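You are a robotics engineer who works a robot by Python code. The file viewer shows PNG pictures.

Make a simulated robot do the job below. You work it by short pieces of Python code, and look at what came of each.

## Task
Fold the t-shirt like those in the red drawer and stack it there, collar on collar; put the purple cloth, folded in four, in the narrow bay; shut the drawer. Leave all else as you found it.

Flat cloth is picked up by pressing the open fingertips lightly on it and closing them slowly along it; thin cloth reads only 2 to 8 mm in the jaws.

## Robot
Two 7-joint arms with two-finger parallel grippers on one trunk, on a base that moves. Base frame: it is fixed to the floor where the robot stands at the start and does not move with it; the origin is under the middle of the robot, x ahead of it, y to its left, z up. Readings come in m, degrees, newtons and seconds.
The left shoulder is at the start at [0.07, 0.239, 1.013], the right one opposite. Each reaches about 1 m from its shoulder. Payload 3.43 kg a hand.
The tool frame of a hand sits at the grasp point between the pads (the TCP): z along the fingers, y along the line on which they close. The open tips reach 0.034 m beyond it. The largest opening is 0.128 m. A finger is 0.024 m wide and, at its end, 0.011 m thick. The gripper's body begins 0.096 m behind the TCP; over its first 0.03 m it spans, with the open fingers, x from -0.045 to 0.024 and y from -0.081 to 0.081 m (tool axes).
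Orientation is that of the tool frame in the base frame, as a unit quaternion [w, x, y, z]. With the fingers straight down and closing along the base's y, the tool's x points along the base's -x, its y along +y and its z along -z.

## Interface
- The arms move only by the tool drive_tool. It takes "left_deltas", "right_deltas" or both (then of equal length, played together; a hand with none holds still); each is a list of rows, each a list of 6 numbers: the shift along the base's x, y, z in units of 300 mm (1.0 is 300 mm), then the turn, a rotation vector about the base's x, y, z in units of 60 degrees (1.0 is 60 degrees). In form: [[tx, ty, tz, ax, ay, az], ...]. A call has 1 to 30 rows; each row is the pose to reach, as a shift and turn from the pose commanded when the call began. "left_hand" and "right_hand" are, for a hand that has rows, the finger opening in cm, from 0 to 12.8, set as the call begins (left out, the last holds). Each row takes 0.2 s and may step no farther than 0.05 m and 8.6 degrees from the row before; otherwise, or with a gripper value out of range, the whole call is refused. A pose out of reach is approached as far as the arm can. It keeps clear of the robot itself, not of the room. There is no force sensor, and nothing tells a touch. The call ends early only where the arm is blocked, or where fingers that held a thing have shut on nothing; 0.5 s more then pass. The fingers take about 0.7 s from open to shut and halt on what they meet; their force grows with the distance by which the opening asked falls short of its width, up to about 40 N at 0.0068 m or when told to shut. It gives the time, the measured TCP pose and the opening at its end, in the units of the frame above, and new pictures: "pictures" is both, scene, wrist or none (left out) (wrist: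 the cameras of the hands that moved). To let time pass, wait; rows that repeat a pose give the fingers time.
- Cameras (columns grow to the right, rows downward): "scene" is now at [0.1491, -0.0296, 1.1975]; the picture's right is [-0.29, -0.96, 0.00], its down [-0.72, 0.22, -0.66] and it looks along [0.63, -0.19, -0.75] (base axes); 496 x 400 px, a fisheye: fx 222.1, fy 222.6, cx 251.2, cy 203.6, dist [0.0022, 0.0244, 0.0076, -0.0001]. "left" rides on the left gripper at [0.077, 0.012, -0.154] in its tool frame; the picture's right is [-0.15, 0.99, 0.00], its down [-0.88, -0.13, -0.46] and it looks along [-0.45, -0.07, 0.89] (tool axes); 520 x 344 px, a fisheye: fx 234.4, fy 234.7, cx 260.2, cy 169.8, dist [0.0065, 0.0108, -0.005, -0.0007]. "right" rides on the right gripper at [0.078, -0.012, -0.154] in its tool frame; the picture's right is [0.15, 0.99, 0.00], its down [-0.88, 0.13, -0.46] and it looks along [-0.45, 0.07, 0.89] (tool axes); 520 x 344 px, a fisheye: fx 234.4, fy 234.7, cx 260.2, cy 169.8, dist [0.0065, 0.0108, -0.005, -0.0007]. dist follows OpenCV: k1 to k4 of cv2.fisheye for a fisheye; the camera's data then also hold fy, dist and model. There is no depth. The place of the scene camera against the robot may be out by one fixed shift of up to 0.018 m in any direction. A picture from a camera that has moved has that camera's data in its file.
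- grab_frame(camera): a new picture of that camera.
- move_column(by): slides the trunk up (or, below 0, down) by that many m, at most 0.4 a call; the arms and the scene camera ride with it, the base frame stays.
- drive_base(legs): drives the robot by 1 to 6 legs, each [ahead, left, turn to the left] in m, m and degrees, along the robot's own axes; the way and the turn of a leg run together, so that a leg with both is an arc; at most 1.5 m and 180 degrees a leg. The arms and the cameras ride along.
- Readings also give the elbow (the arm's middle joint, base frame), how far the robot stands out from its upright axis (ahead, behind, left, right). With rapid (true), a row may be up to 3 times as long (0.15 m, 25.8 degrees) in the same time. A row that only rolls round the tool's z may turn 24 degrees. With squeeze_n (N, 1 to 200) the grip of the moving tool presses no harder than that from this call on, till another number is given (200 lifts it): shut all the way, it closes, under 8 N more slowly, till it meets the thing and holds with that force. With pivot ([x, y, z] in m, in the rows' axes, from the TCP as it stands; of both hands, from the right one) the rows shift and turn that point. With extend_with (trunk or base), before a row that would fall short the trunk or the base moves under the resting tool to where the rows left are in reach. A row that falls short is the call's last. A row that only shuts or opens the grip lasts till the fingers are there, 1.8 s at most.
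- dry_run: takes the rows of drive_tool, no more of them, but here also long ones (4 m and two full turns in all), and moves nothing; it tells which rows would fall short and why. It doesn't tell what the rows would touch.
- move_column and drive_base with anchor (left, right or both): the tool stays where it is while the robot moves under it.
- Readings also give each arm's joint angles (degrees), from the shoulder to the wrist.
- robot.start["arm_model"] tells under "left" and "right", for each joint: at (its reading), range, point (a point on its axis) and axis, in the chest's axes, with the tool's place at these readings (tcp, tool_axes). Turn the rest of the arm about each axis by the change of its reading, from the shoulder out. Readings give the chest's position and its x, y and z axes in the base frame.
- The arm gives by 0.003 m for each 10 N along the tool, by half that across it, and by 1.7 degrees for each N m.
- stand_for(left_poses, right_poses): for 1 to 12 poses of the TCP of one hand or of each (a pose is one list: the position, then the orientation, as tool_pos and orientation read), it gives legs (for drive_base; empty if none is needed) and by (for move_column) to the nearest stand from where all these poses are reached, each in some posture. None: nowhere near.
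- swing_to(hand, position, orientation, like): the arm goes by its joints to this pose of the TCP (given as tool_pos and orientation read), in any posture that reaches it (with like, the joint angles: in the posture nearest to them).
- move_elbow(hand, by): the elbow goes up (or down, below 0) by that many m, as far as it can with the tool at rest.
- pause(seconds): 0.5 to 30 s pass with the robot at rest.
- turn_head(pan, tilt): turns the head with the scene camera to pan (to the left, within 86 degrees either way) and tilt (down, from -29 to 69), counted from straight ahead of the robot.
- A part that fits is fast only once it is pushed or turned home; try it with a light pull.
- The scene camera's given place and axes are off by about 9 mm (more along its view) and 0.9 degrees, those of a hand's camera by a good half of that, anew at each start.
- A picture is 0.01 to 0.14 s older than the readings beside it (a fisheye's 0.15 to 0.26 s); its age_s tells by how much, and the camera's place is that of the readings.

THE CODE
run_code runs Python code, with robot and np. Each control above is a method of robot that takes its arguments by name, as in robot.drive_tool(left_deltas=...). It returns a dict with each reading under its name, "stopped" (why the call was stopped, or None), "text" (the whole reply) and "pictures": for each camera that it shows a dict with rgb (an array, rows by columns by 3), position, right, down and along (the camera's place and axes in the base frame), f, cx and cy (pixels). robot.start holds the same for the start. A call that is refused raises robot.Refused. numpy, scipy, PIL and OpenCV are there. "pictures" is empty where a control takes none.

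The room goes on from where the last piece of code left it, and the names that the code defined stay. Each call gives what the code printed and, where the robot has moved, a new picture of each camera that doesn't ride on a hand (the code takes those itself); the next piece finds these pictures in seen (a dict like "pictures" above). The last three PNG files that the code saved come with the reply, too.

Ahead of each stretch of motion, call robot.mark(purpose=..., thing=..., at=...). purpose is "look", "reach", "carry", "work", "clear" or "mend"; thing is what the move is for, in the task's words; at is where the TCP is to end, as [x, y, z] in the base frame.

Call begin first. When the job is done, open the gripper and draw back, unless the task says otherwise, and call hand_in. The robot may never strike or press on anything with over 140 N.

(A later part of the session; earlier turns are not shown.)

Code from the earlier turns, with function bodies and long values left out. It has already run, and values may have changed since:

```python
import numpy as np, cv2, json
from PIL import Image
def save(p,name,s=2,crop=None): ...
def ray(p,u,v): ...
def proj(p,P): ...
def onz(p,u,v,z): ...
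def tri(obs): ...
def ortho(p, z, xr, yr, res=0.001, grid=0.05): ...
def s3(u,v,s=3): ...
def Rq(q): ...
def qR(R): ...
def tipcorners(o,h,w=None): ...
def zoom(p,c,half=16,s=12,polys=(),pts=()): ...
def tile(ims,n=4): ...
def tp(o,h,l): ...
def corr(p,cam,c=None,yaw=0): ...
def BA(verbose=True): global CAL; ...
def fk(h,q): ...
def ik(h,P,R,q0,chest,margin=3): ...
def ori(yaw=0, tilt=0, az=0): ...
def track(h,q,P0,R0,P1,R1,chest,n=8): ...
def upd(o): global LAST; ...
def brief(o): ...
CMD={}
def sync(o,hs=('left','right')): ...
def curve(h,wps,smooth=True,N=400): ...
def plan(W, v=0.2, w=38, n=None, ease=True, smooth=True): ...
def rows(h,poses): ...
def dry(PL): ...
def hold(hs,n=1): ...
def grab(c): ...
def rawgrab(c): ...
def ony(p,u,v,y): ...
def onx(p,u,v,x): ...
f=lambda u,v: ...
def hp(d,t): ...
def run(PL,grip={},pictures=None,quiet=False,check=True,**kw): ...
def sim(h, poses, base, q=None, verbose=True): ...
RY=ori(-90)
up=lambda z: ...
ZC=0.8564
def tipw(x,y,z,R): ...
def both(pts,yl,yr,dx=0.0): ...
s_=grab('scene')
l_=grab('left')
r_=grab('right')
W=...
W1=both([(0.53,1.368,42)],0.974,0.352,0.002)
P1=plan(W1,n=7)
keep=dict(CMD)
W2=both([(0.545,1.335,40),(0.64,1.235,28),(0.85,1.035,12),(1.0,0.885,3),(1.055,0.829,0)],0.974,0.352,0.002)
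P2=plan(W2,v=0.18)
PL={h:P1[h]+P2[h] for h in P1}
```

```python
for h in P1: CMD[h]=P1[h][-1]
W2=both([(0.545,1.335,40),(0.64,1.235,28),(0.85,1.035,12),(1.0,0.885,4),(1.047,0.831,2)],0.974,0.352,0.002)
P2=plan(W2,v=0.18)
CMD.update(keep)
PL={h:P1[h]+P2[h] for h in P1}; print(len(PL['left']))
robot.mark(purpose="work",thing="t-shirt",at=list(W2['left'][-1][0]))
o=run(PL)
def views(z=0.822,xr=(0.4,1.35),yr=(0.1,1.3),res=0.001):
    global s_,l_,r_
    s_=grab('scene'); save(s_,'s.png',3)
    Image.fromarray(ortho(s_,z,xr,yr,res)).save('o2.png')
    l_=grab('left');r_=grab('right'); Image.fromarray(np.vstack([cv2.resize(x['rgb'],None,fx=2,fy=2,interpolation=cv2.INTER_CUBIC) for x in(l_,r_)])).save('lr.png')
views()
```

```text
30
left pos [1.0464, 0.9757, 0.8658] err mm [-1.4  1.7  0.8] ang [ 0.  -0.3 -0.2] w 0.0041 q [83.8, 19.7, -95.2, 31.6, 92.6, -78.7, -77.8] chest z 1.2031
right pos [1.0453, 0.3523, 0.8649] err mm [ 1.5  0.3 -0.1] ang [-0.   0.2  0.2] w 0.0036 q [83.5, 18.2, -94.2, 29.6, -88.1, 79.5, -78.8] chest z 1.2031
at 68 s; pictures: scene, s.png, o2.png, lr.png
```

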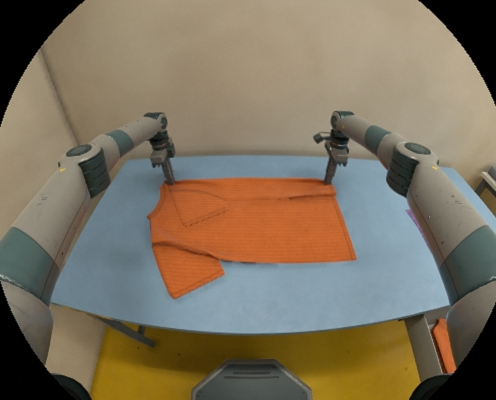

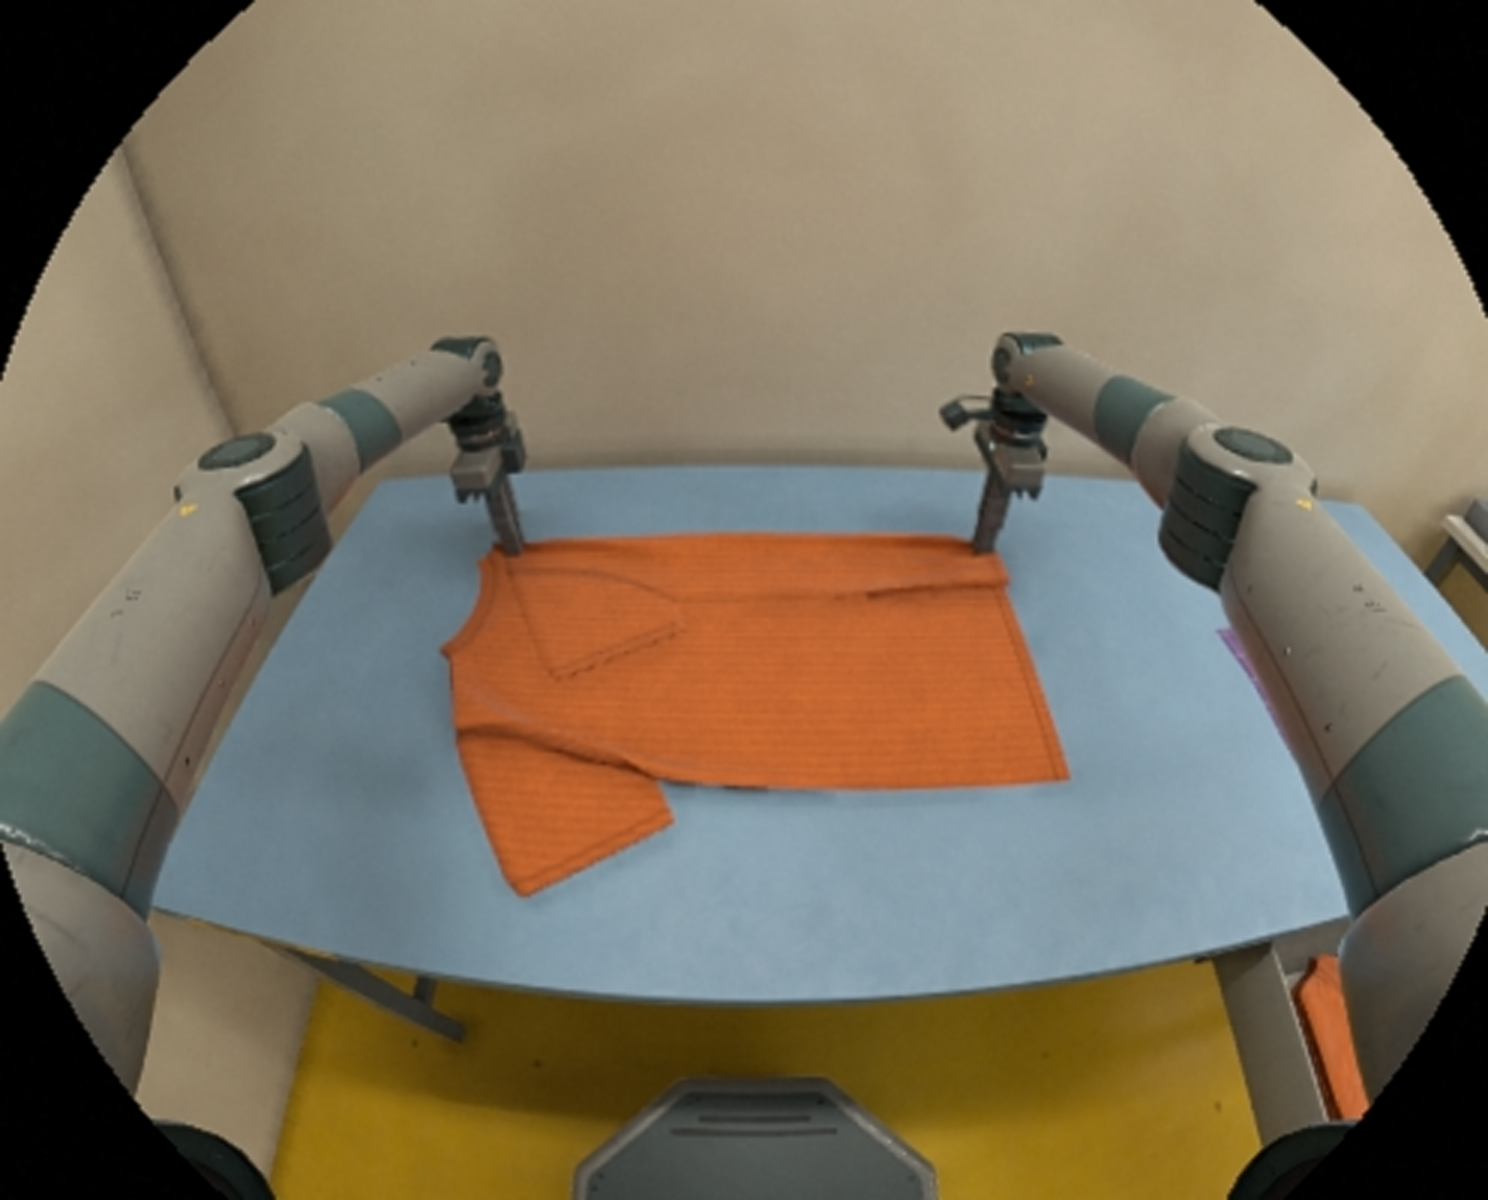

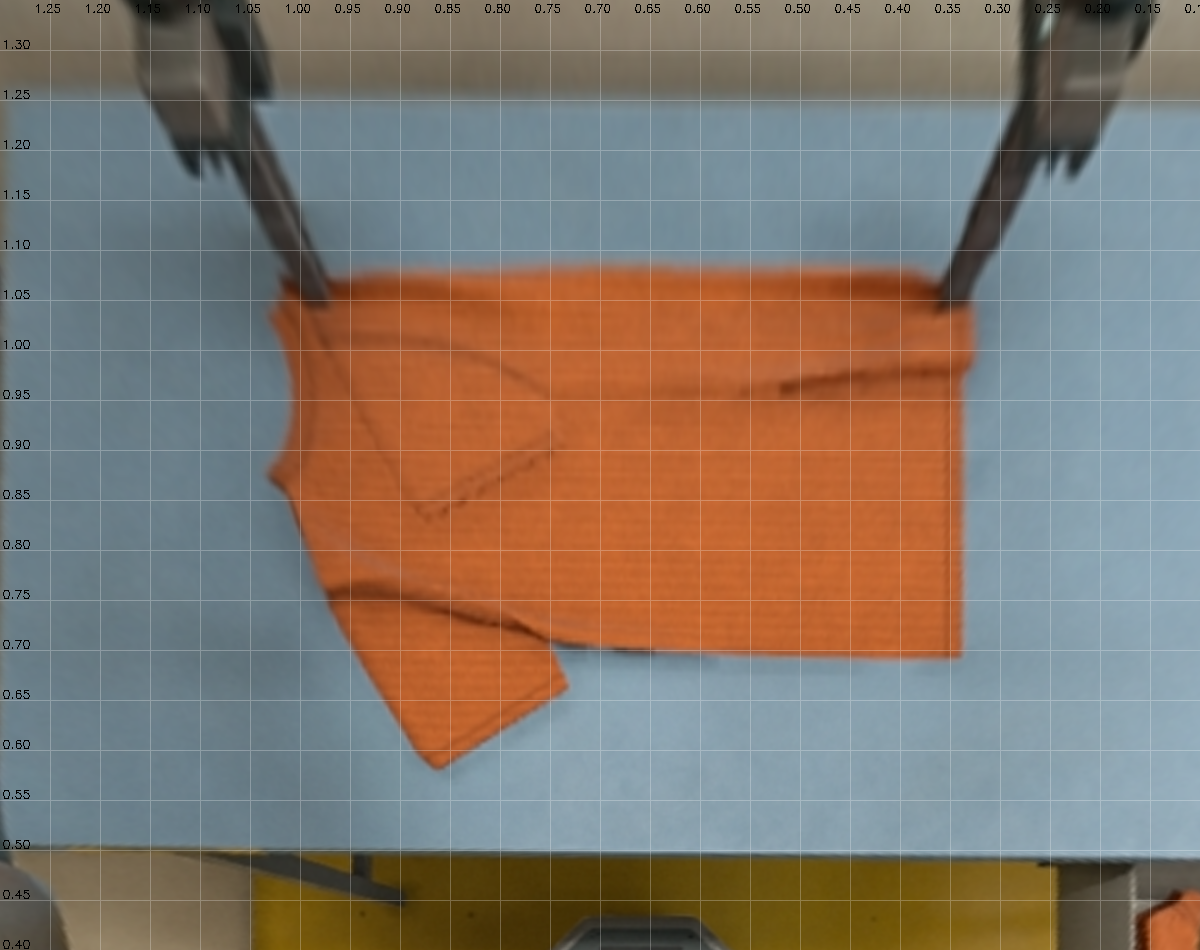

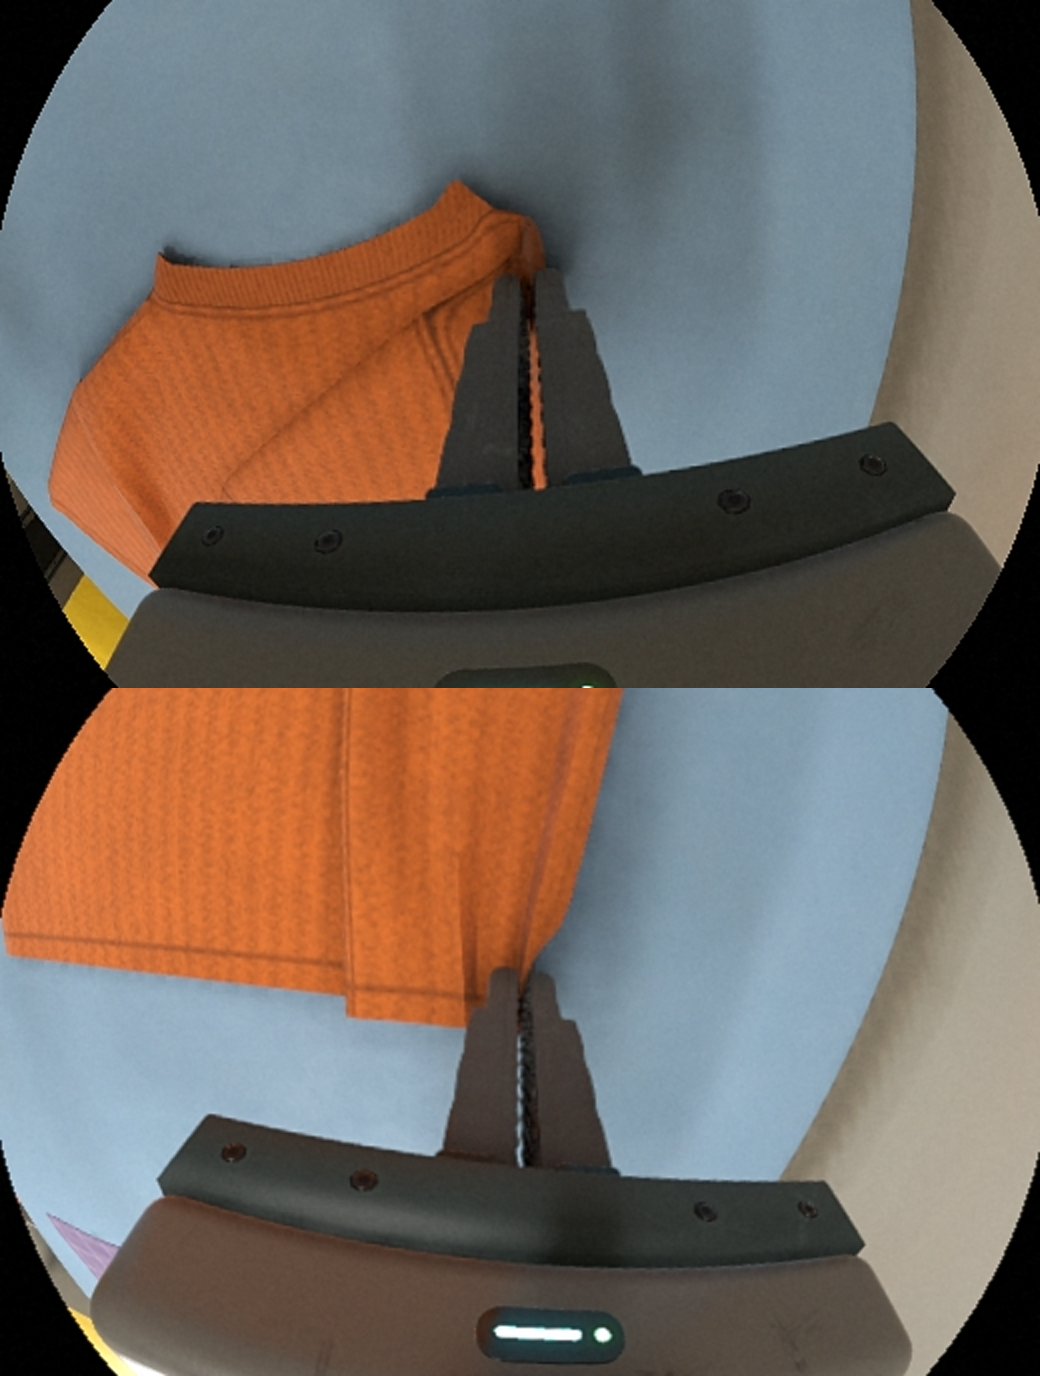

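```python
robot.mark(purpose="clear",thing="t-shirt",at=[1.04,0.974,0.92])
gL=np.array([0.652,0.822,ZC]); gR=np.array([0.712,0.358,ZC])
RL2=ori(-90+12)
W={'left':[(CMD['left'][0]+[-0.002,0,0.012],None),(CMD['left'][0]+[-0.015,0,0.065],ori(-90,4)),(gL+[0.08,0.03,0.09],RL2),(gL+up(0.025),RL2)],
   'right':[(CMD['right'][0]+[-0.002,0,0.012],None),(CMD['right'][0]+[-0.015,0,0.065],ori(-90,4)),(gR+[0.07,0,0.09],RY),(gR+up(0.025),RY)]}
PL=plan(W,v=0.2)
PL={h:[CMD[h]]*2+PL[h] for h in PL}
dry(PL)
```

```text
DRY 16 every row is in reach
at 68 s; pictures: scene
```

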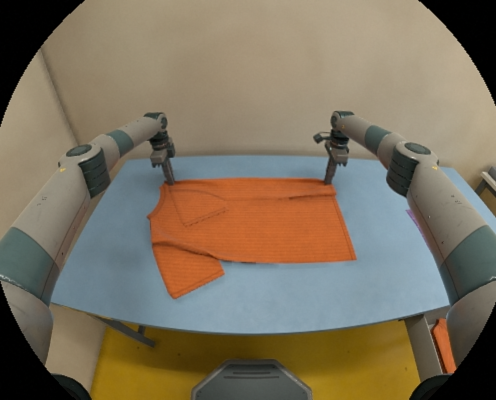

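```python
gL=np.array([0.618,0.848,ZC]); gR=np.array([0.715,0.358,ZC])
W={'left':[(CMD['left'][0]+[-0.002,0,0.012],None),(CMD['left'][0]+[-0.015,0,0.065],ori(-90,4)),(gL+[0.08,0.02,0.09],RY),(gL+up(0.025),RY)],
   'right':[(CMD['right'][0]+[-0.002,0,0.012],None),(CMD['right'][0]+[-0.015,0,0.065],ori(-90,4)),(gR+[0.07,0,0.09],RY),(gR+up(0.025),RY)]}
PL=plan(W,v=0.2)
PL={h:[CMD[h]]*2+PL[h] for h in PL}
robot.mark(purpose="reach",thing="t-shirt",at=list(gL))
o=run(PL,grip={'left':4.0,'right':4.0})
views()
Image.fromarray(np.hstack([ortho(l_,0.822,(0.5,0.95),(0.68,1.05),res=0.0005),ortho(r_,0.822,(0.6,1.05),(0.2,0.55),res=0.0005)])).save('o.png')
```

```text
left pos [0.6165, 0.8492, 0.882] err mm [-1.5  1.2  0.6] ang [ 0.  -0.2 -0. ] w 0.0401 q [86.4, 45.4, -102.7, 139.1, 76.3, -82.0, 5.2] chest z 1.2014
right pos [0.7141, 0.3576, 0.8813] err mm [-0.9 -0.4 -0.1] ang [-0.1 -0.1  0.2] w 0.0396 q [87.4, 58.1, -100.8, 121.7, -98.4, 79.7, -26.0] chest z 1.2014
Traceback (most recent call last):
  File "code34", line 10, in <module>
    Image.fromarray(np.hstack([ortho(l_,0.822,(0.5,0.95),(0.68,1.05),res=0.0005),ortho(r_,0.822,(0.6,1.05),(0.2,0.55),res=0.0005)])).save('o.png')
                    ~~~~~~~~~^^^^^^^^^^^^^^^^^^^^^^^^^^^^^^^^^^^^^^^^^^^^^^^^^^^^^^^^^^^^^^^^^^^^^^^^^^^^^^^^^^^^^^^^^^^^^^^^^^^^^^
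ValueError: all the input array dimensions except for the concatenation axis must match exactly, but along dimension 0, the array at index 0 has size 900 and the array at index 1 has size 901
at 73 s; pictures: scene, s.png, o2.png, lr.png
```

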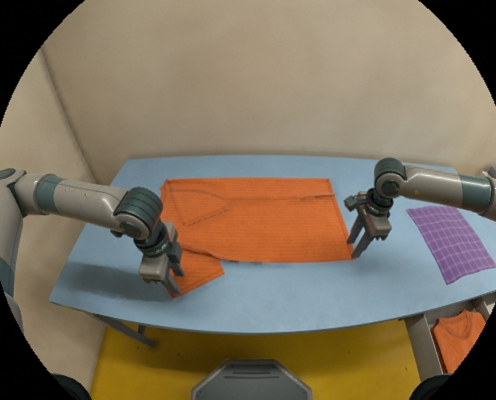

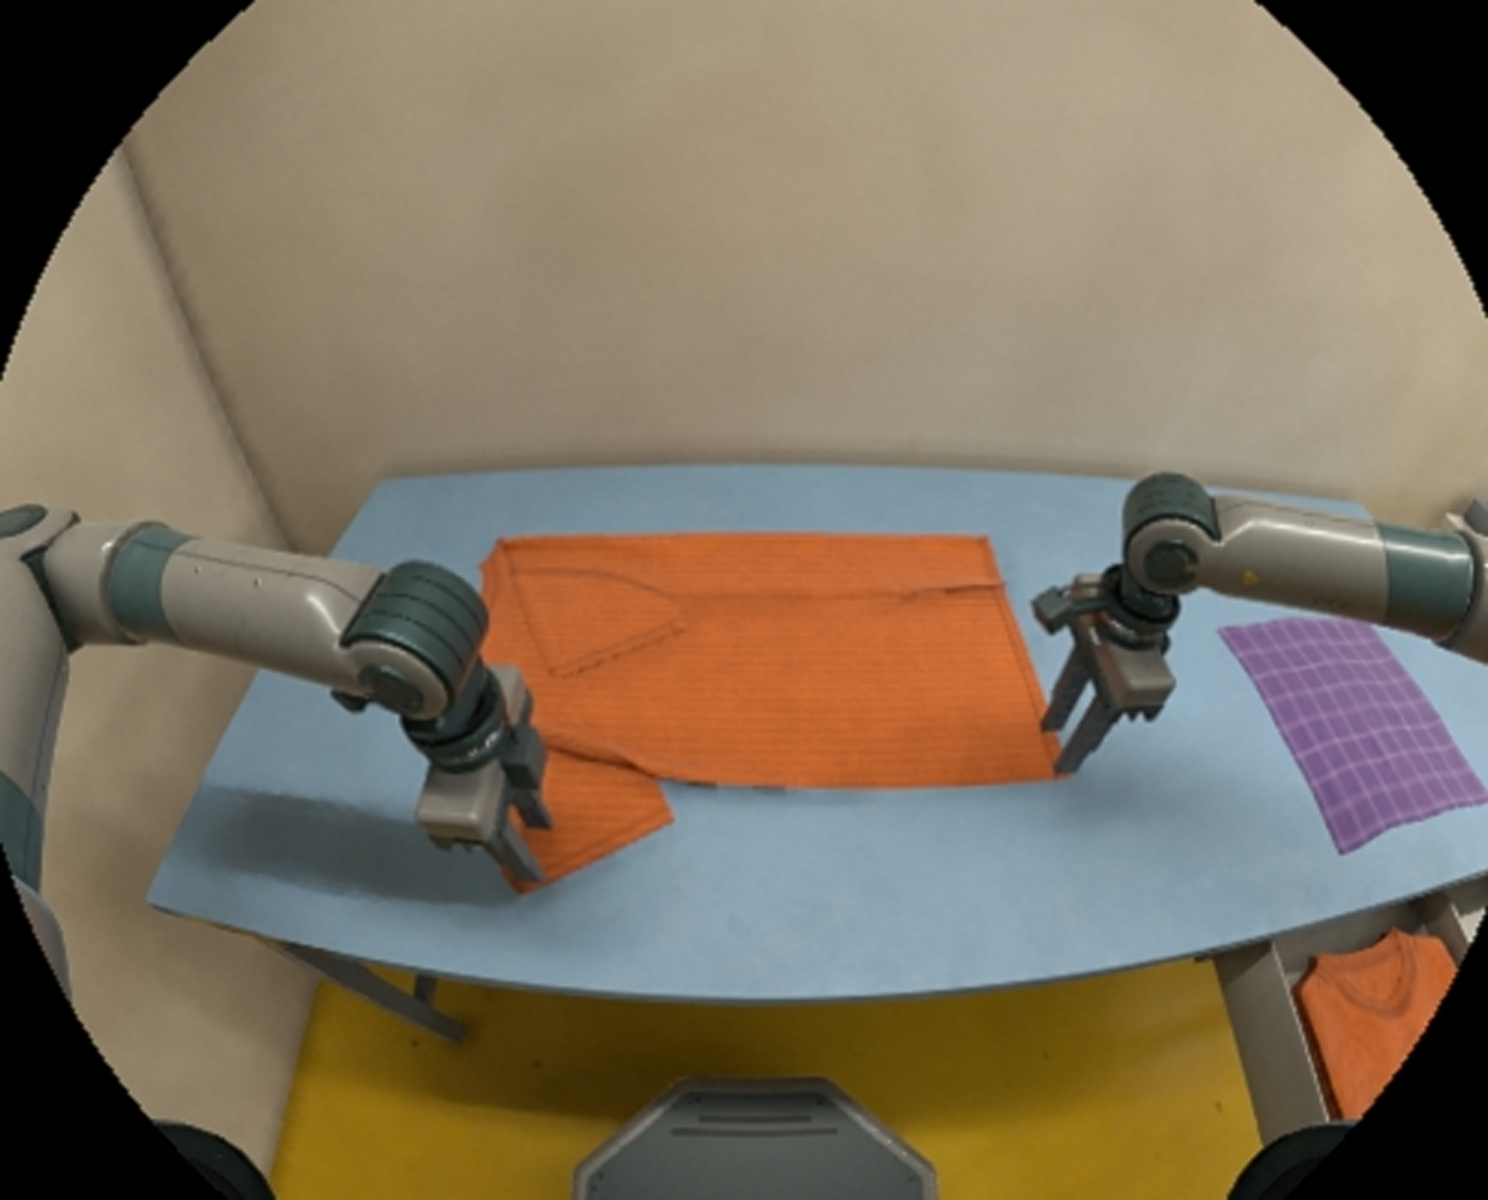

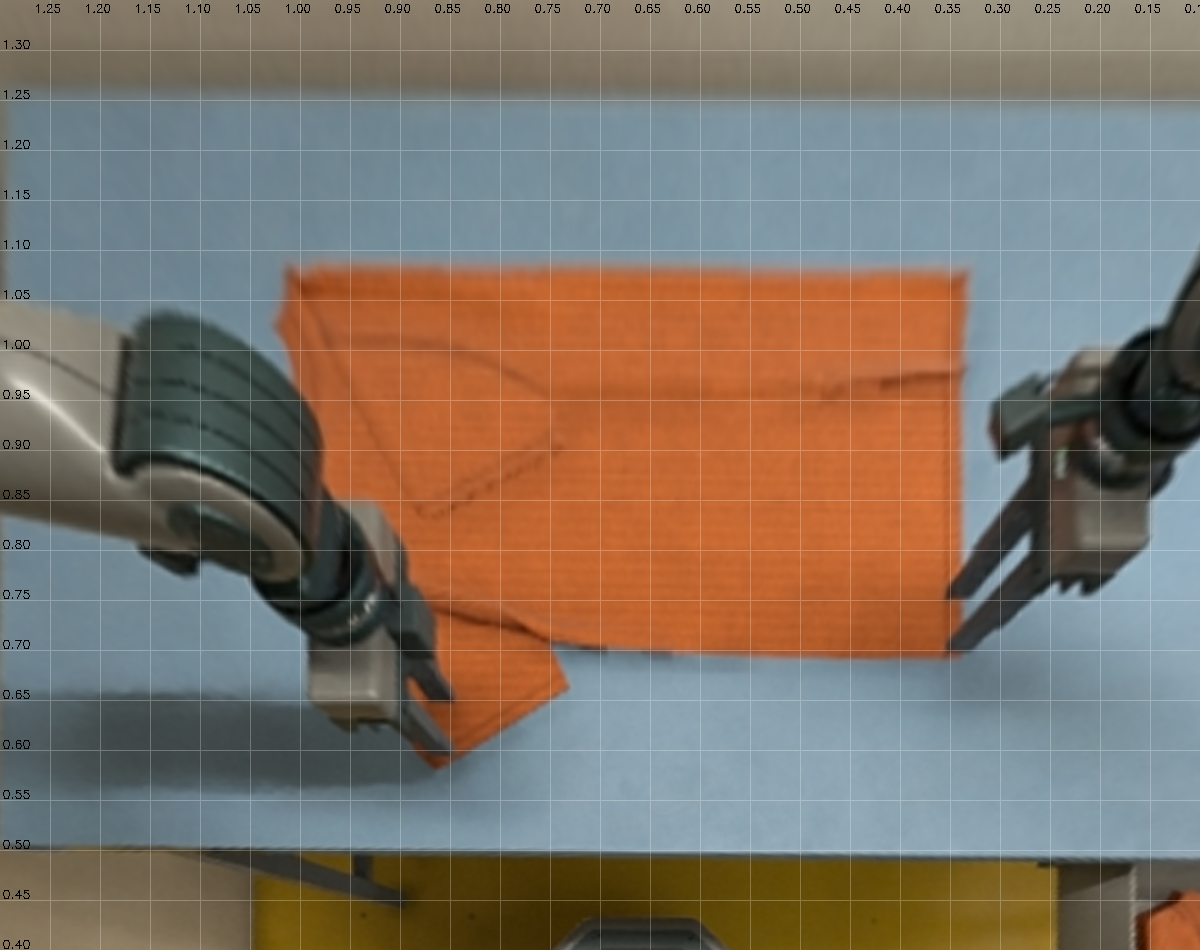

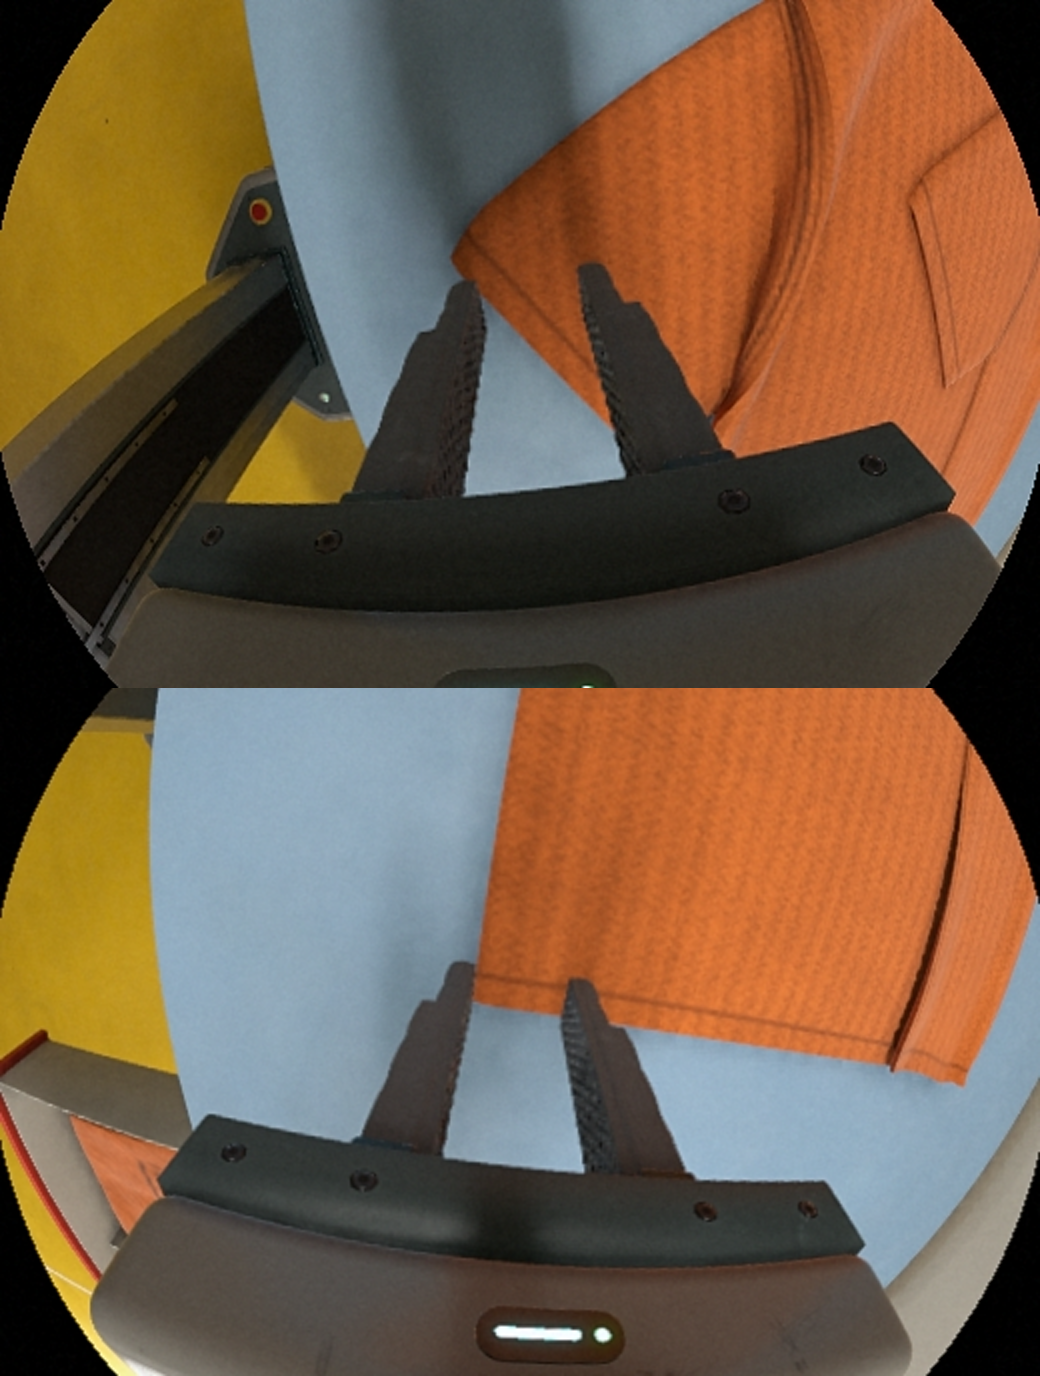

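```python
def hs(ims):
    H=min(i.shape[0] for i in ims); return np.hstack([i[:H] for i in ims])
def pinch(hands,n=5,sq=35):
    run({h:[CMD[h]]*n for h in hands},grip={h:0 for h in hands},squeeze_n=7,check=False)
    return run({h:[CMD[h]]*2 for h in hands},grip={h:0 for h in hands},squeeze_n=sq,check=False)
gL=np.array([0.622,0.854,ZC-0.002]); gR=np.array([0.721,0.356,ZC-0.002])
o=run(plan({'left':[(gL,RY)],'right':[(gR,RY)]},v=0.06))
robot.mark(purpose="work",thing="t-shirt",at=list(gL))
o=pinch(['left','right'])
views()
```

```text
left pos [0.6205, 0.855, 0.8568] err mm [-1.5  1.   2.4] ang [ 0.  0. -0.] w 0.0401 q [83.6, 46.1, -104.2, 137.2, 72.8, -80.6, 3.3] chest z 1.2016
right pos [0.7201, 0.3557, 0.8566] err mm [-0.9 -0.3  2.2] ang [-0.1 -0.1  0.2] w 0.0394 q [84.8, 57.4, -101.4, 119.3, -100.7, 77.7, -26.9] chest z 1.2016
left pos [0.6213, 0.8553, 0.8568] err mm [-0.7  1.3  2.4] ang [-0.   0.3 -0.2] w 0.0026 q [83.6, 46.1, -104.1, 136.9, 73.2, -80.6, 2.8] chest z 1.2013
right pos [0.7215, 0.3557, 0.8568] err mm [ 0.5 -0.3  2.4] ang [-0.1  0.1  0.2] w 0.0049 q [84.8, 57.2, -101.3, 119.0, -100.4, 77.8, -27.2] chest z 1.2013
left pos [0.6213, 0.8551, 0.8568] err mm [-0.7  1.1  2.4] ang [-0.   0.3 -0.2] w 0.002 q [83.6, 46.1, -104.1, 136.9, 73.2, -80.6, 2.8] chest z 1.2014
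right pos [0.7214, 0.3559, 0.8567] err mm [ 0.4 -0.1  2.3] ang [-0.2 -0.1  0.2] w 0.0037 q [84.7, 57.2, -101.3, 119.2, -100.7, 77.8, -27.0] chest z 1.2014
at 79 s; pictures: scene, s.png, o2.png, lr.png
```

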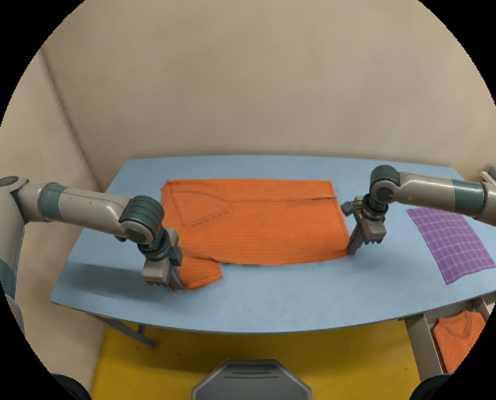

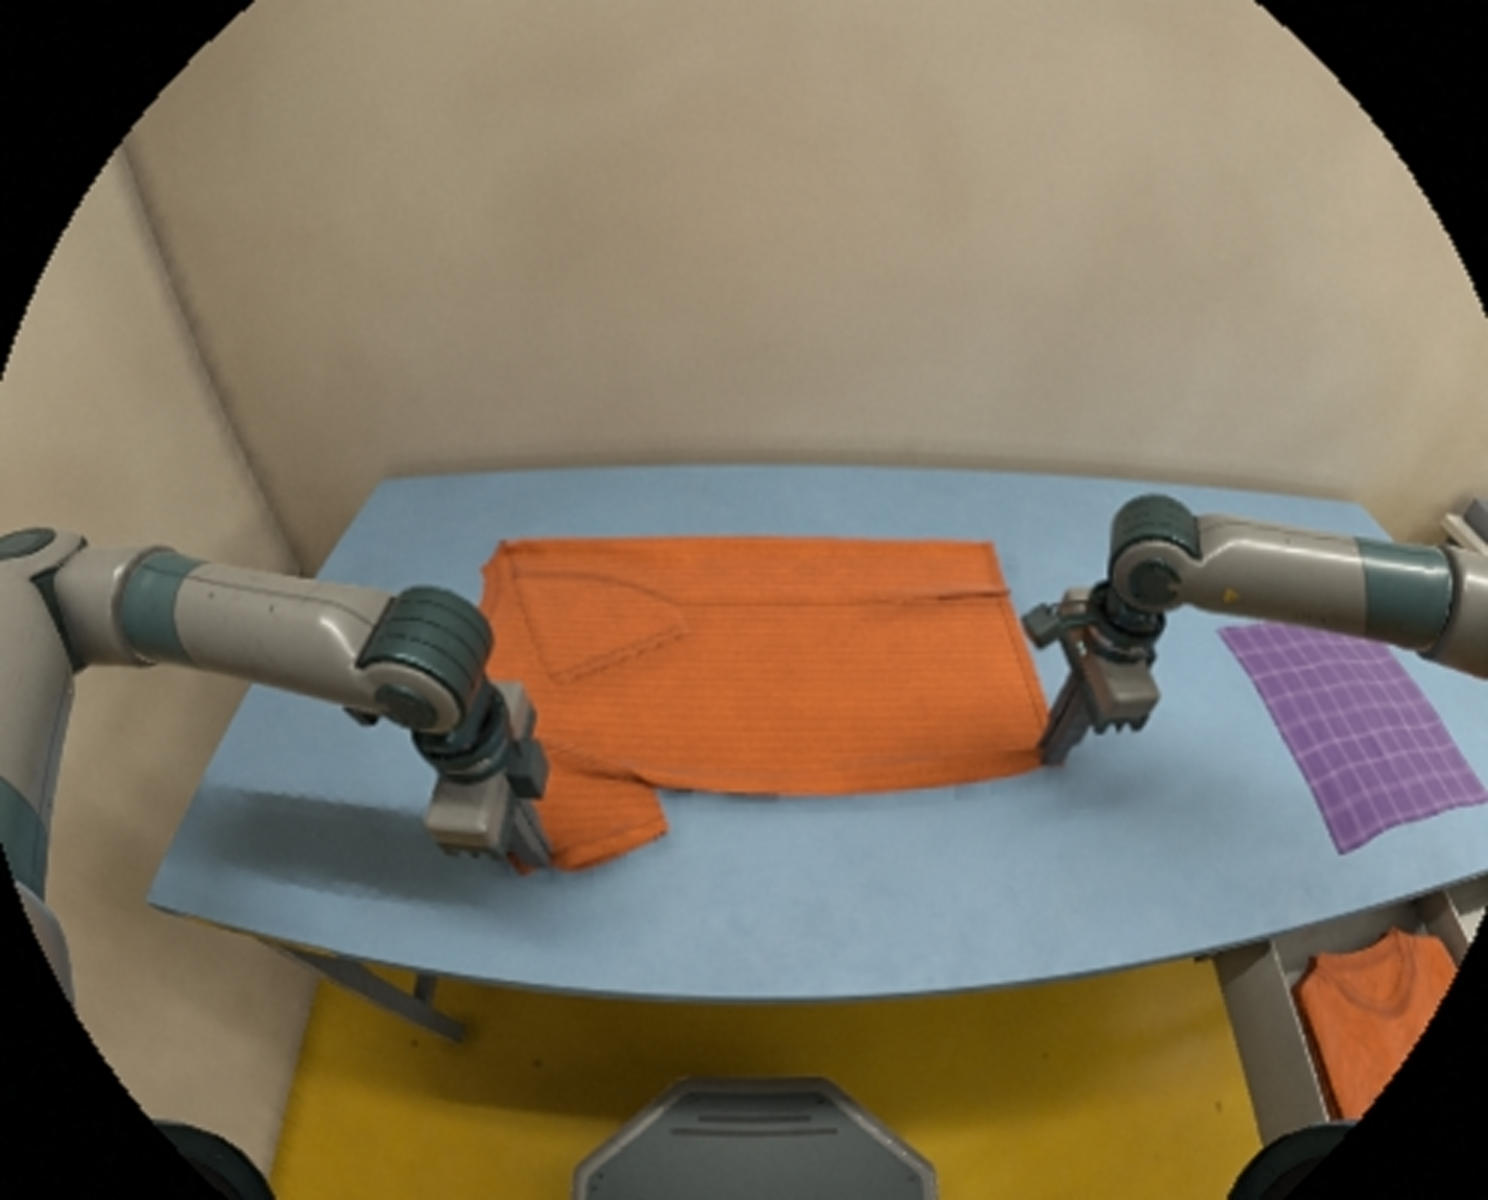

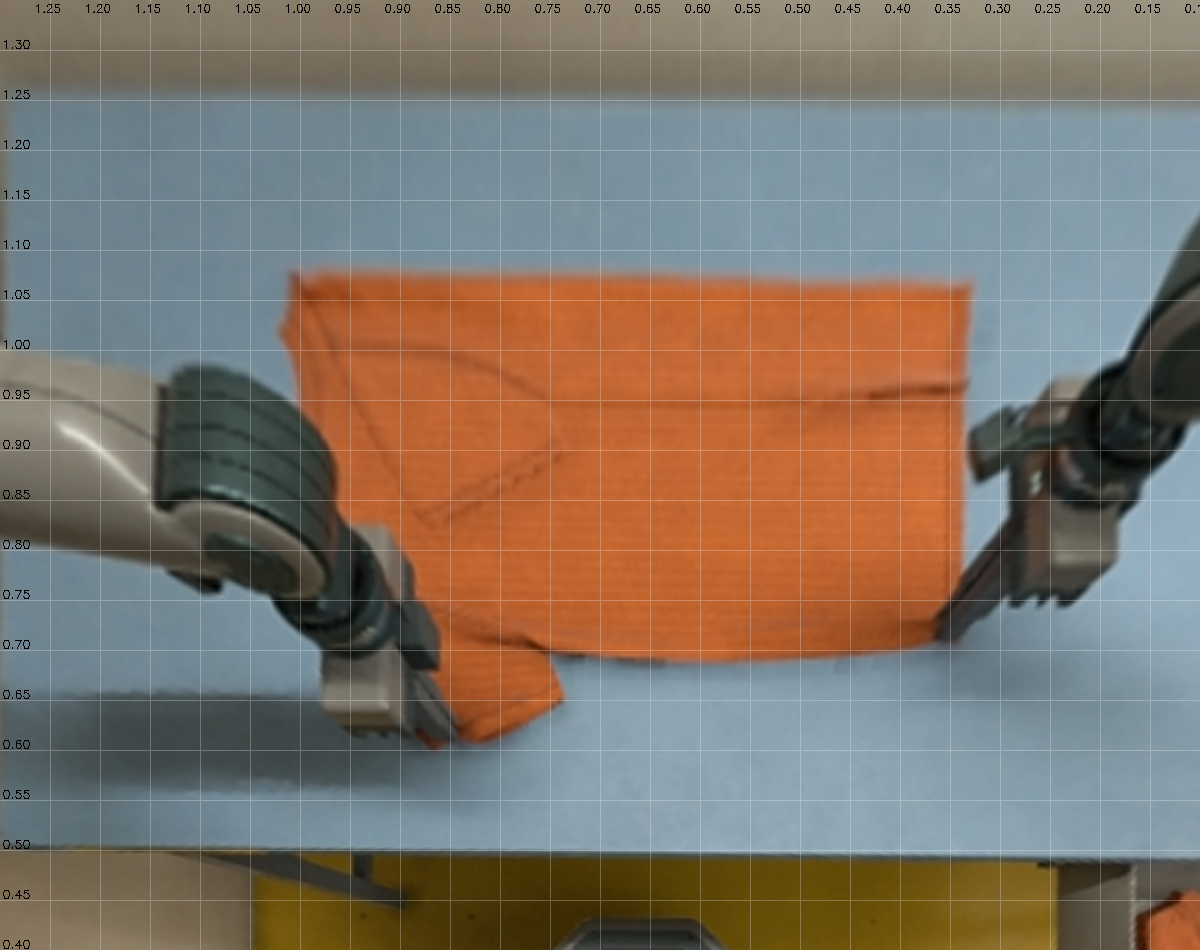

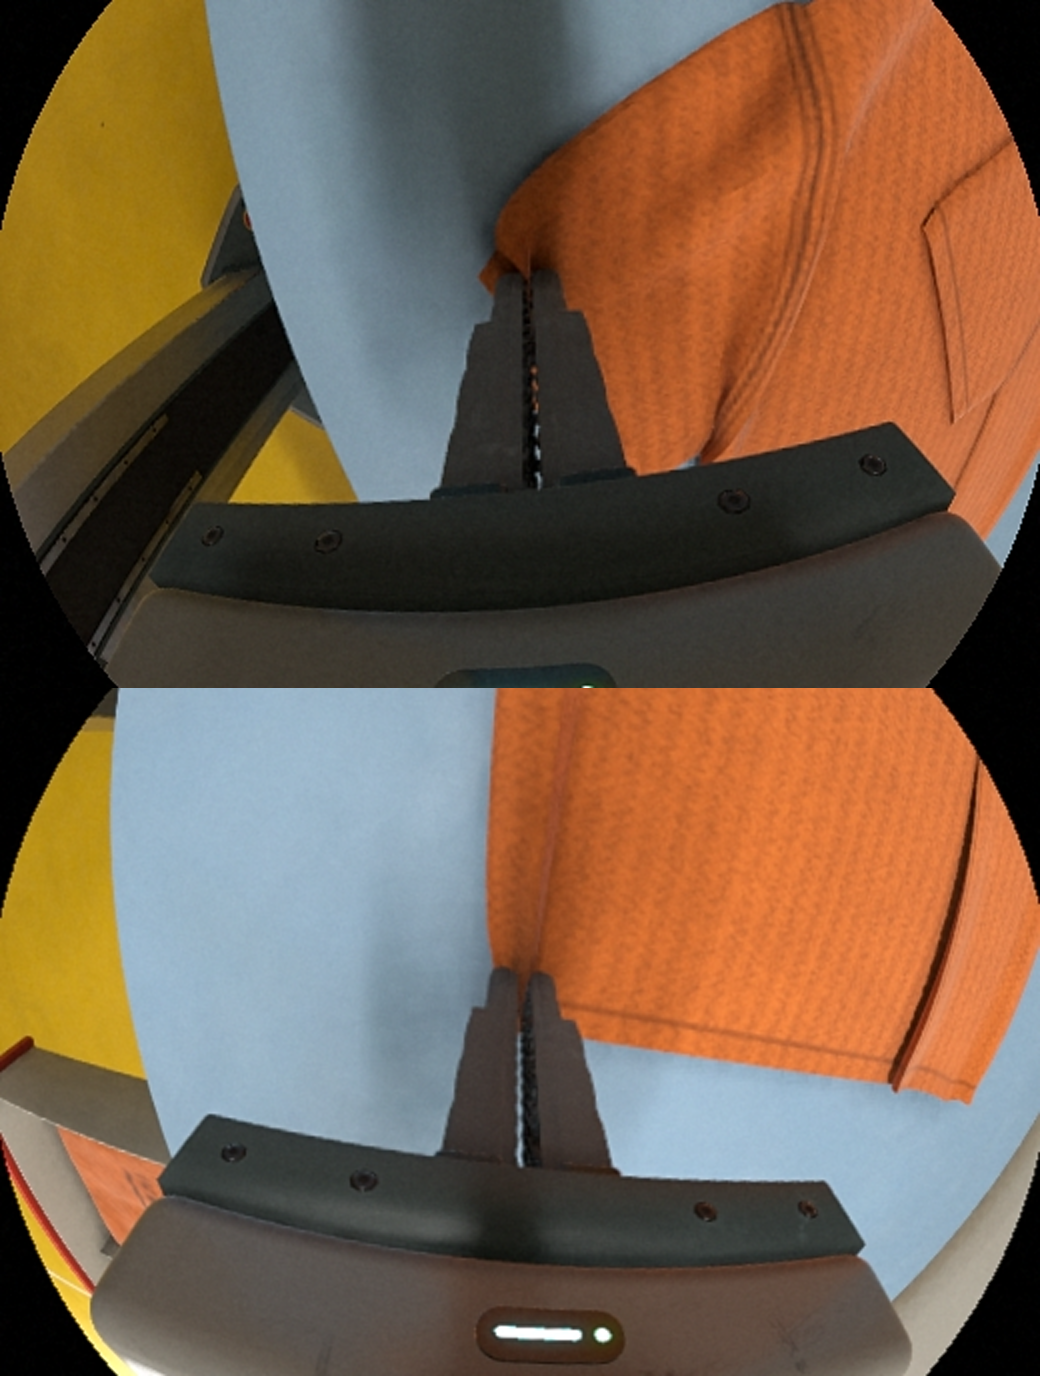

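```python
def arc(p0,p1,hgt,n=10,R=None,z0=0.8225,z1=0.836):
    out=[]
    for th in np.linspace(0,np.pi,n+1)[1:]:
        s=(1-np.cos(th))/2; p=np.array(p0[:2])*(1-s)+np.array(p1[:2])*s
        Rr=R(s) if callable(R) else R
        out.append(tipw(p[0],p[1],z0+(z1-z0)*s+hgt*np.sin(th),Rr))
    return out
W={'left':arc(gL,[0.968,0.852],0.145,R=RY),'right':arc(gR,[0.838,0.354],0.058,R=RY)}
PL=plan(W,v=0.15)
robot.mark(purpose="work",thing="t-shirt",at=list(W['left'][-1][0]))
o=run(PL)
views(z=0.826)
```

```text
left pos [0.9675, 0.8528, 0.8706] err mm [-0.5  0.8  0.6] ang [-0.   0.2 -0.2] w 0.002 q [85.4, 24.0, -97.1, 64.3, 90.0, -79.9, -49.3] chest z 1.2048
right pos [0.8376, 0.3537, 0.87] err mm [-0.4 -0.3 -0. ] ang [-0.1  0.1  0.3] w 0.0037 q [86.4, 47.9, -99.5, 96.9, -94.2, 78.2, -40.7] chest z 1.2048
at 83 s; pictures: scene, s.png, o2.png, lr.png
```

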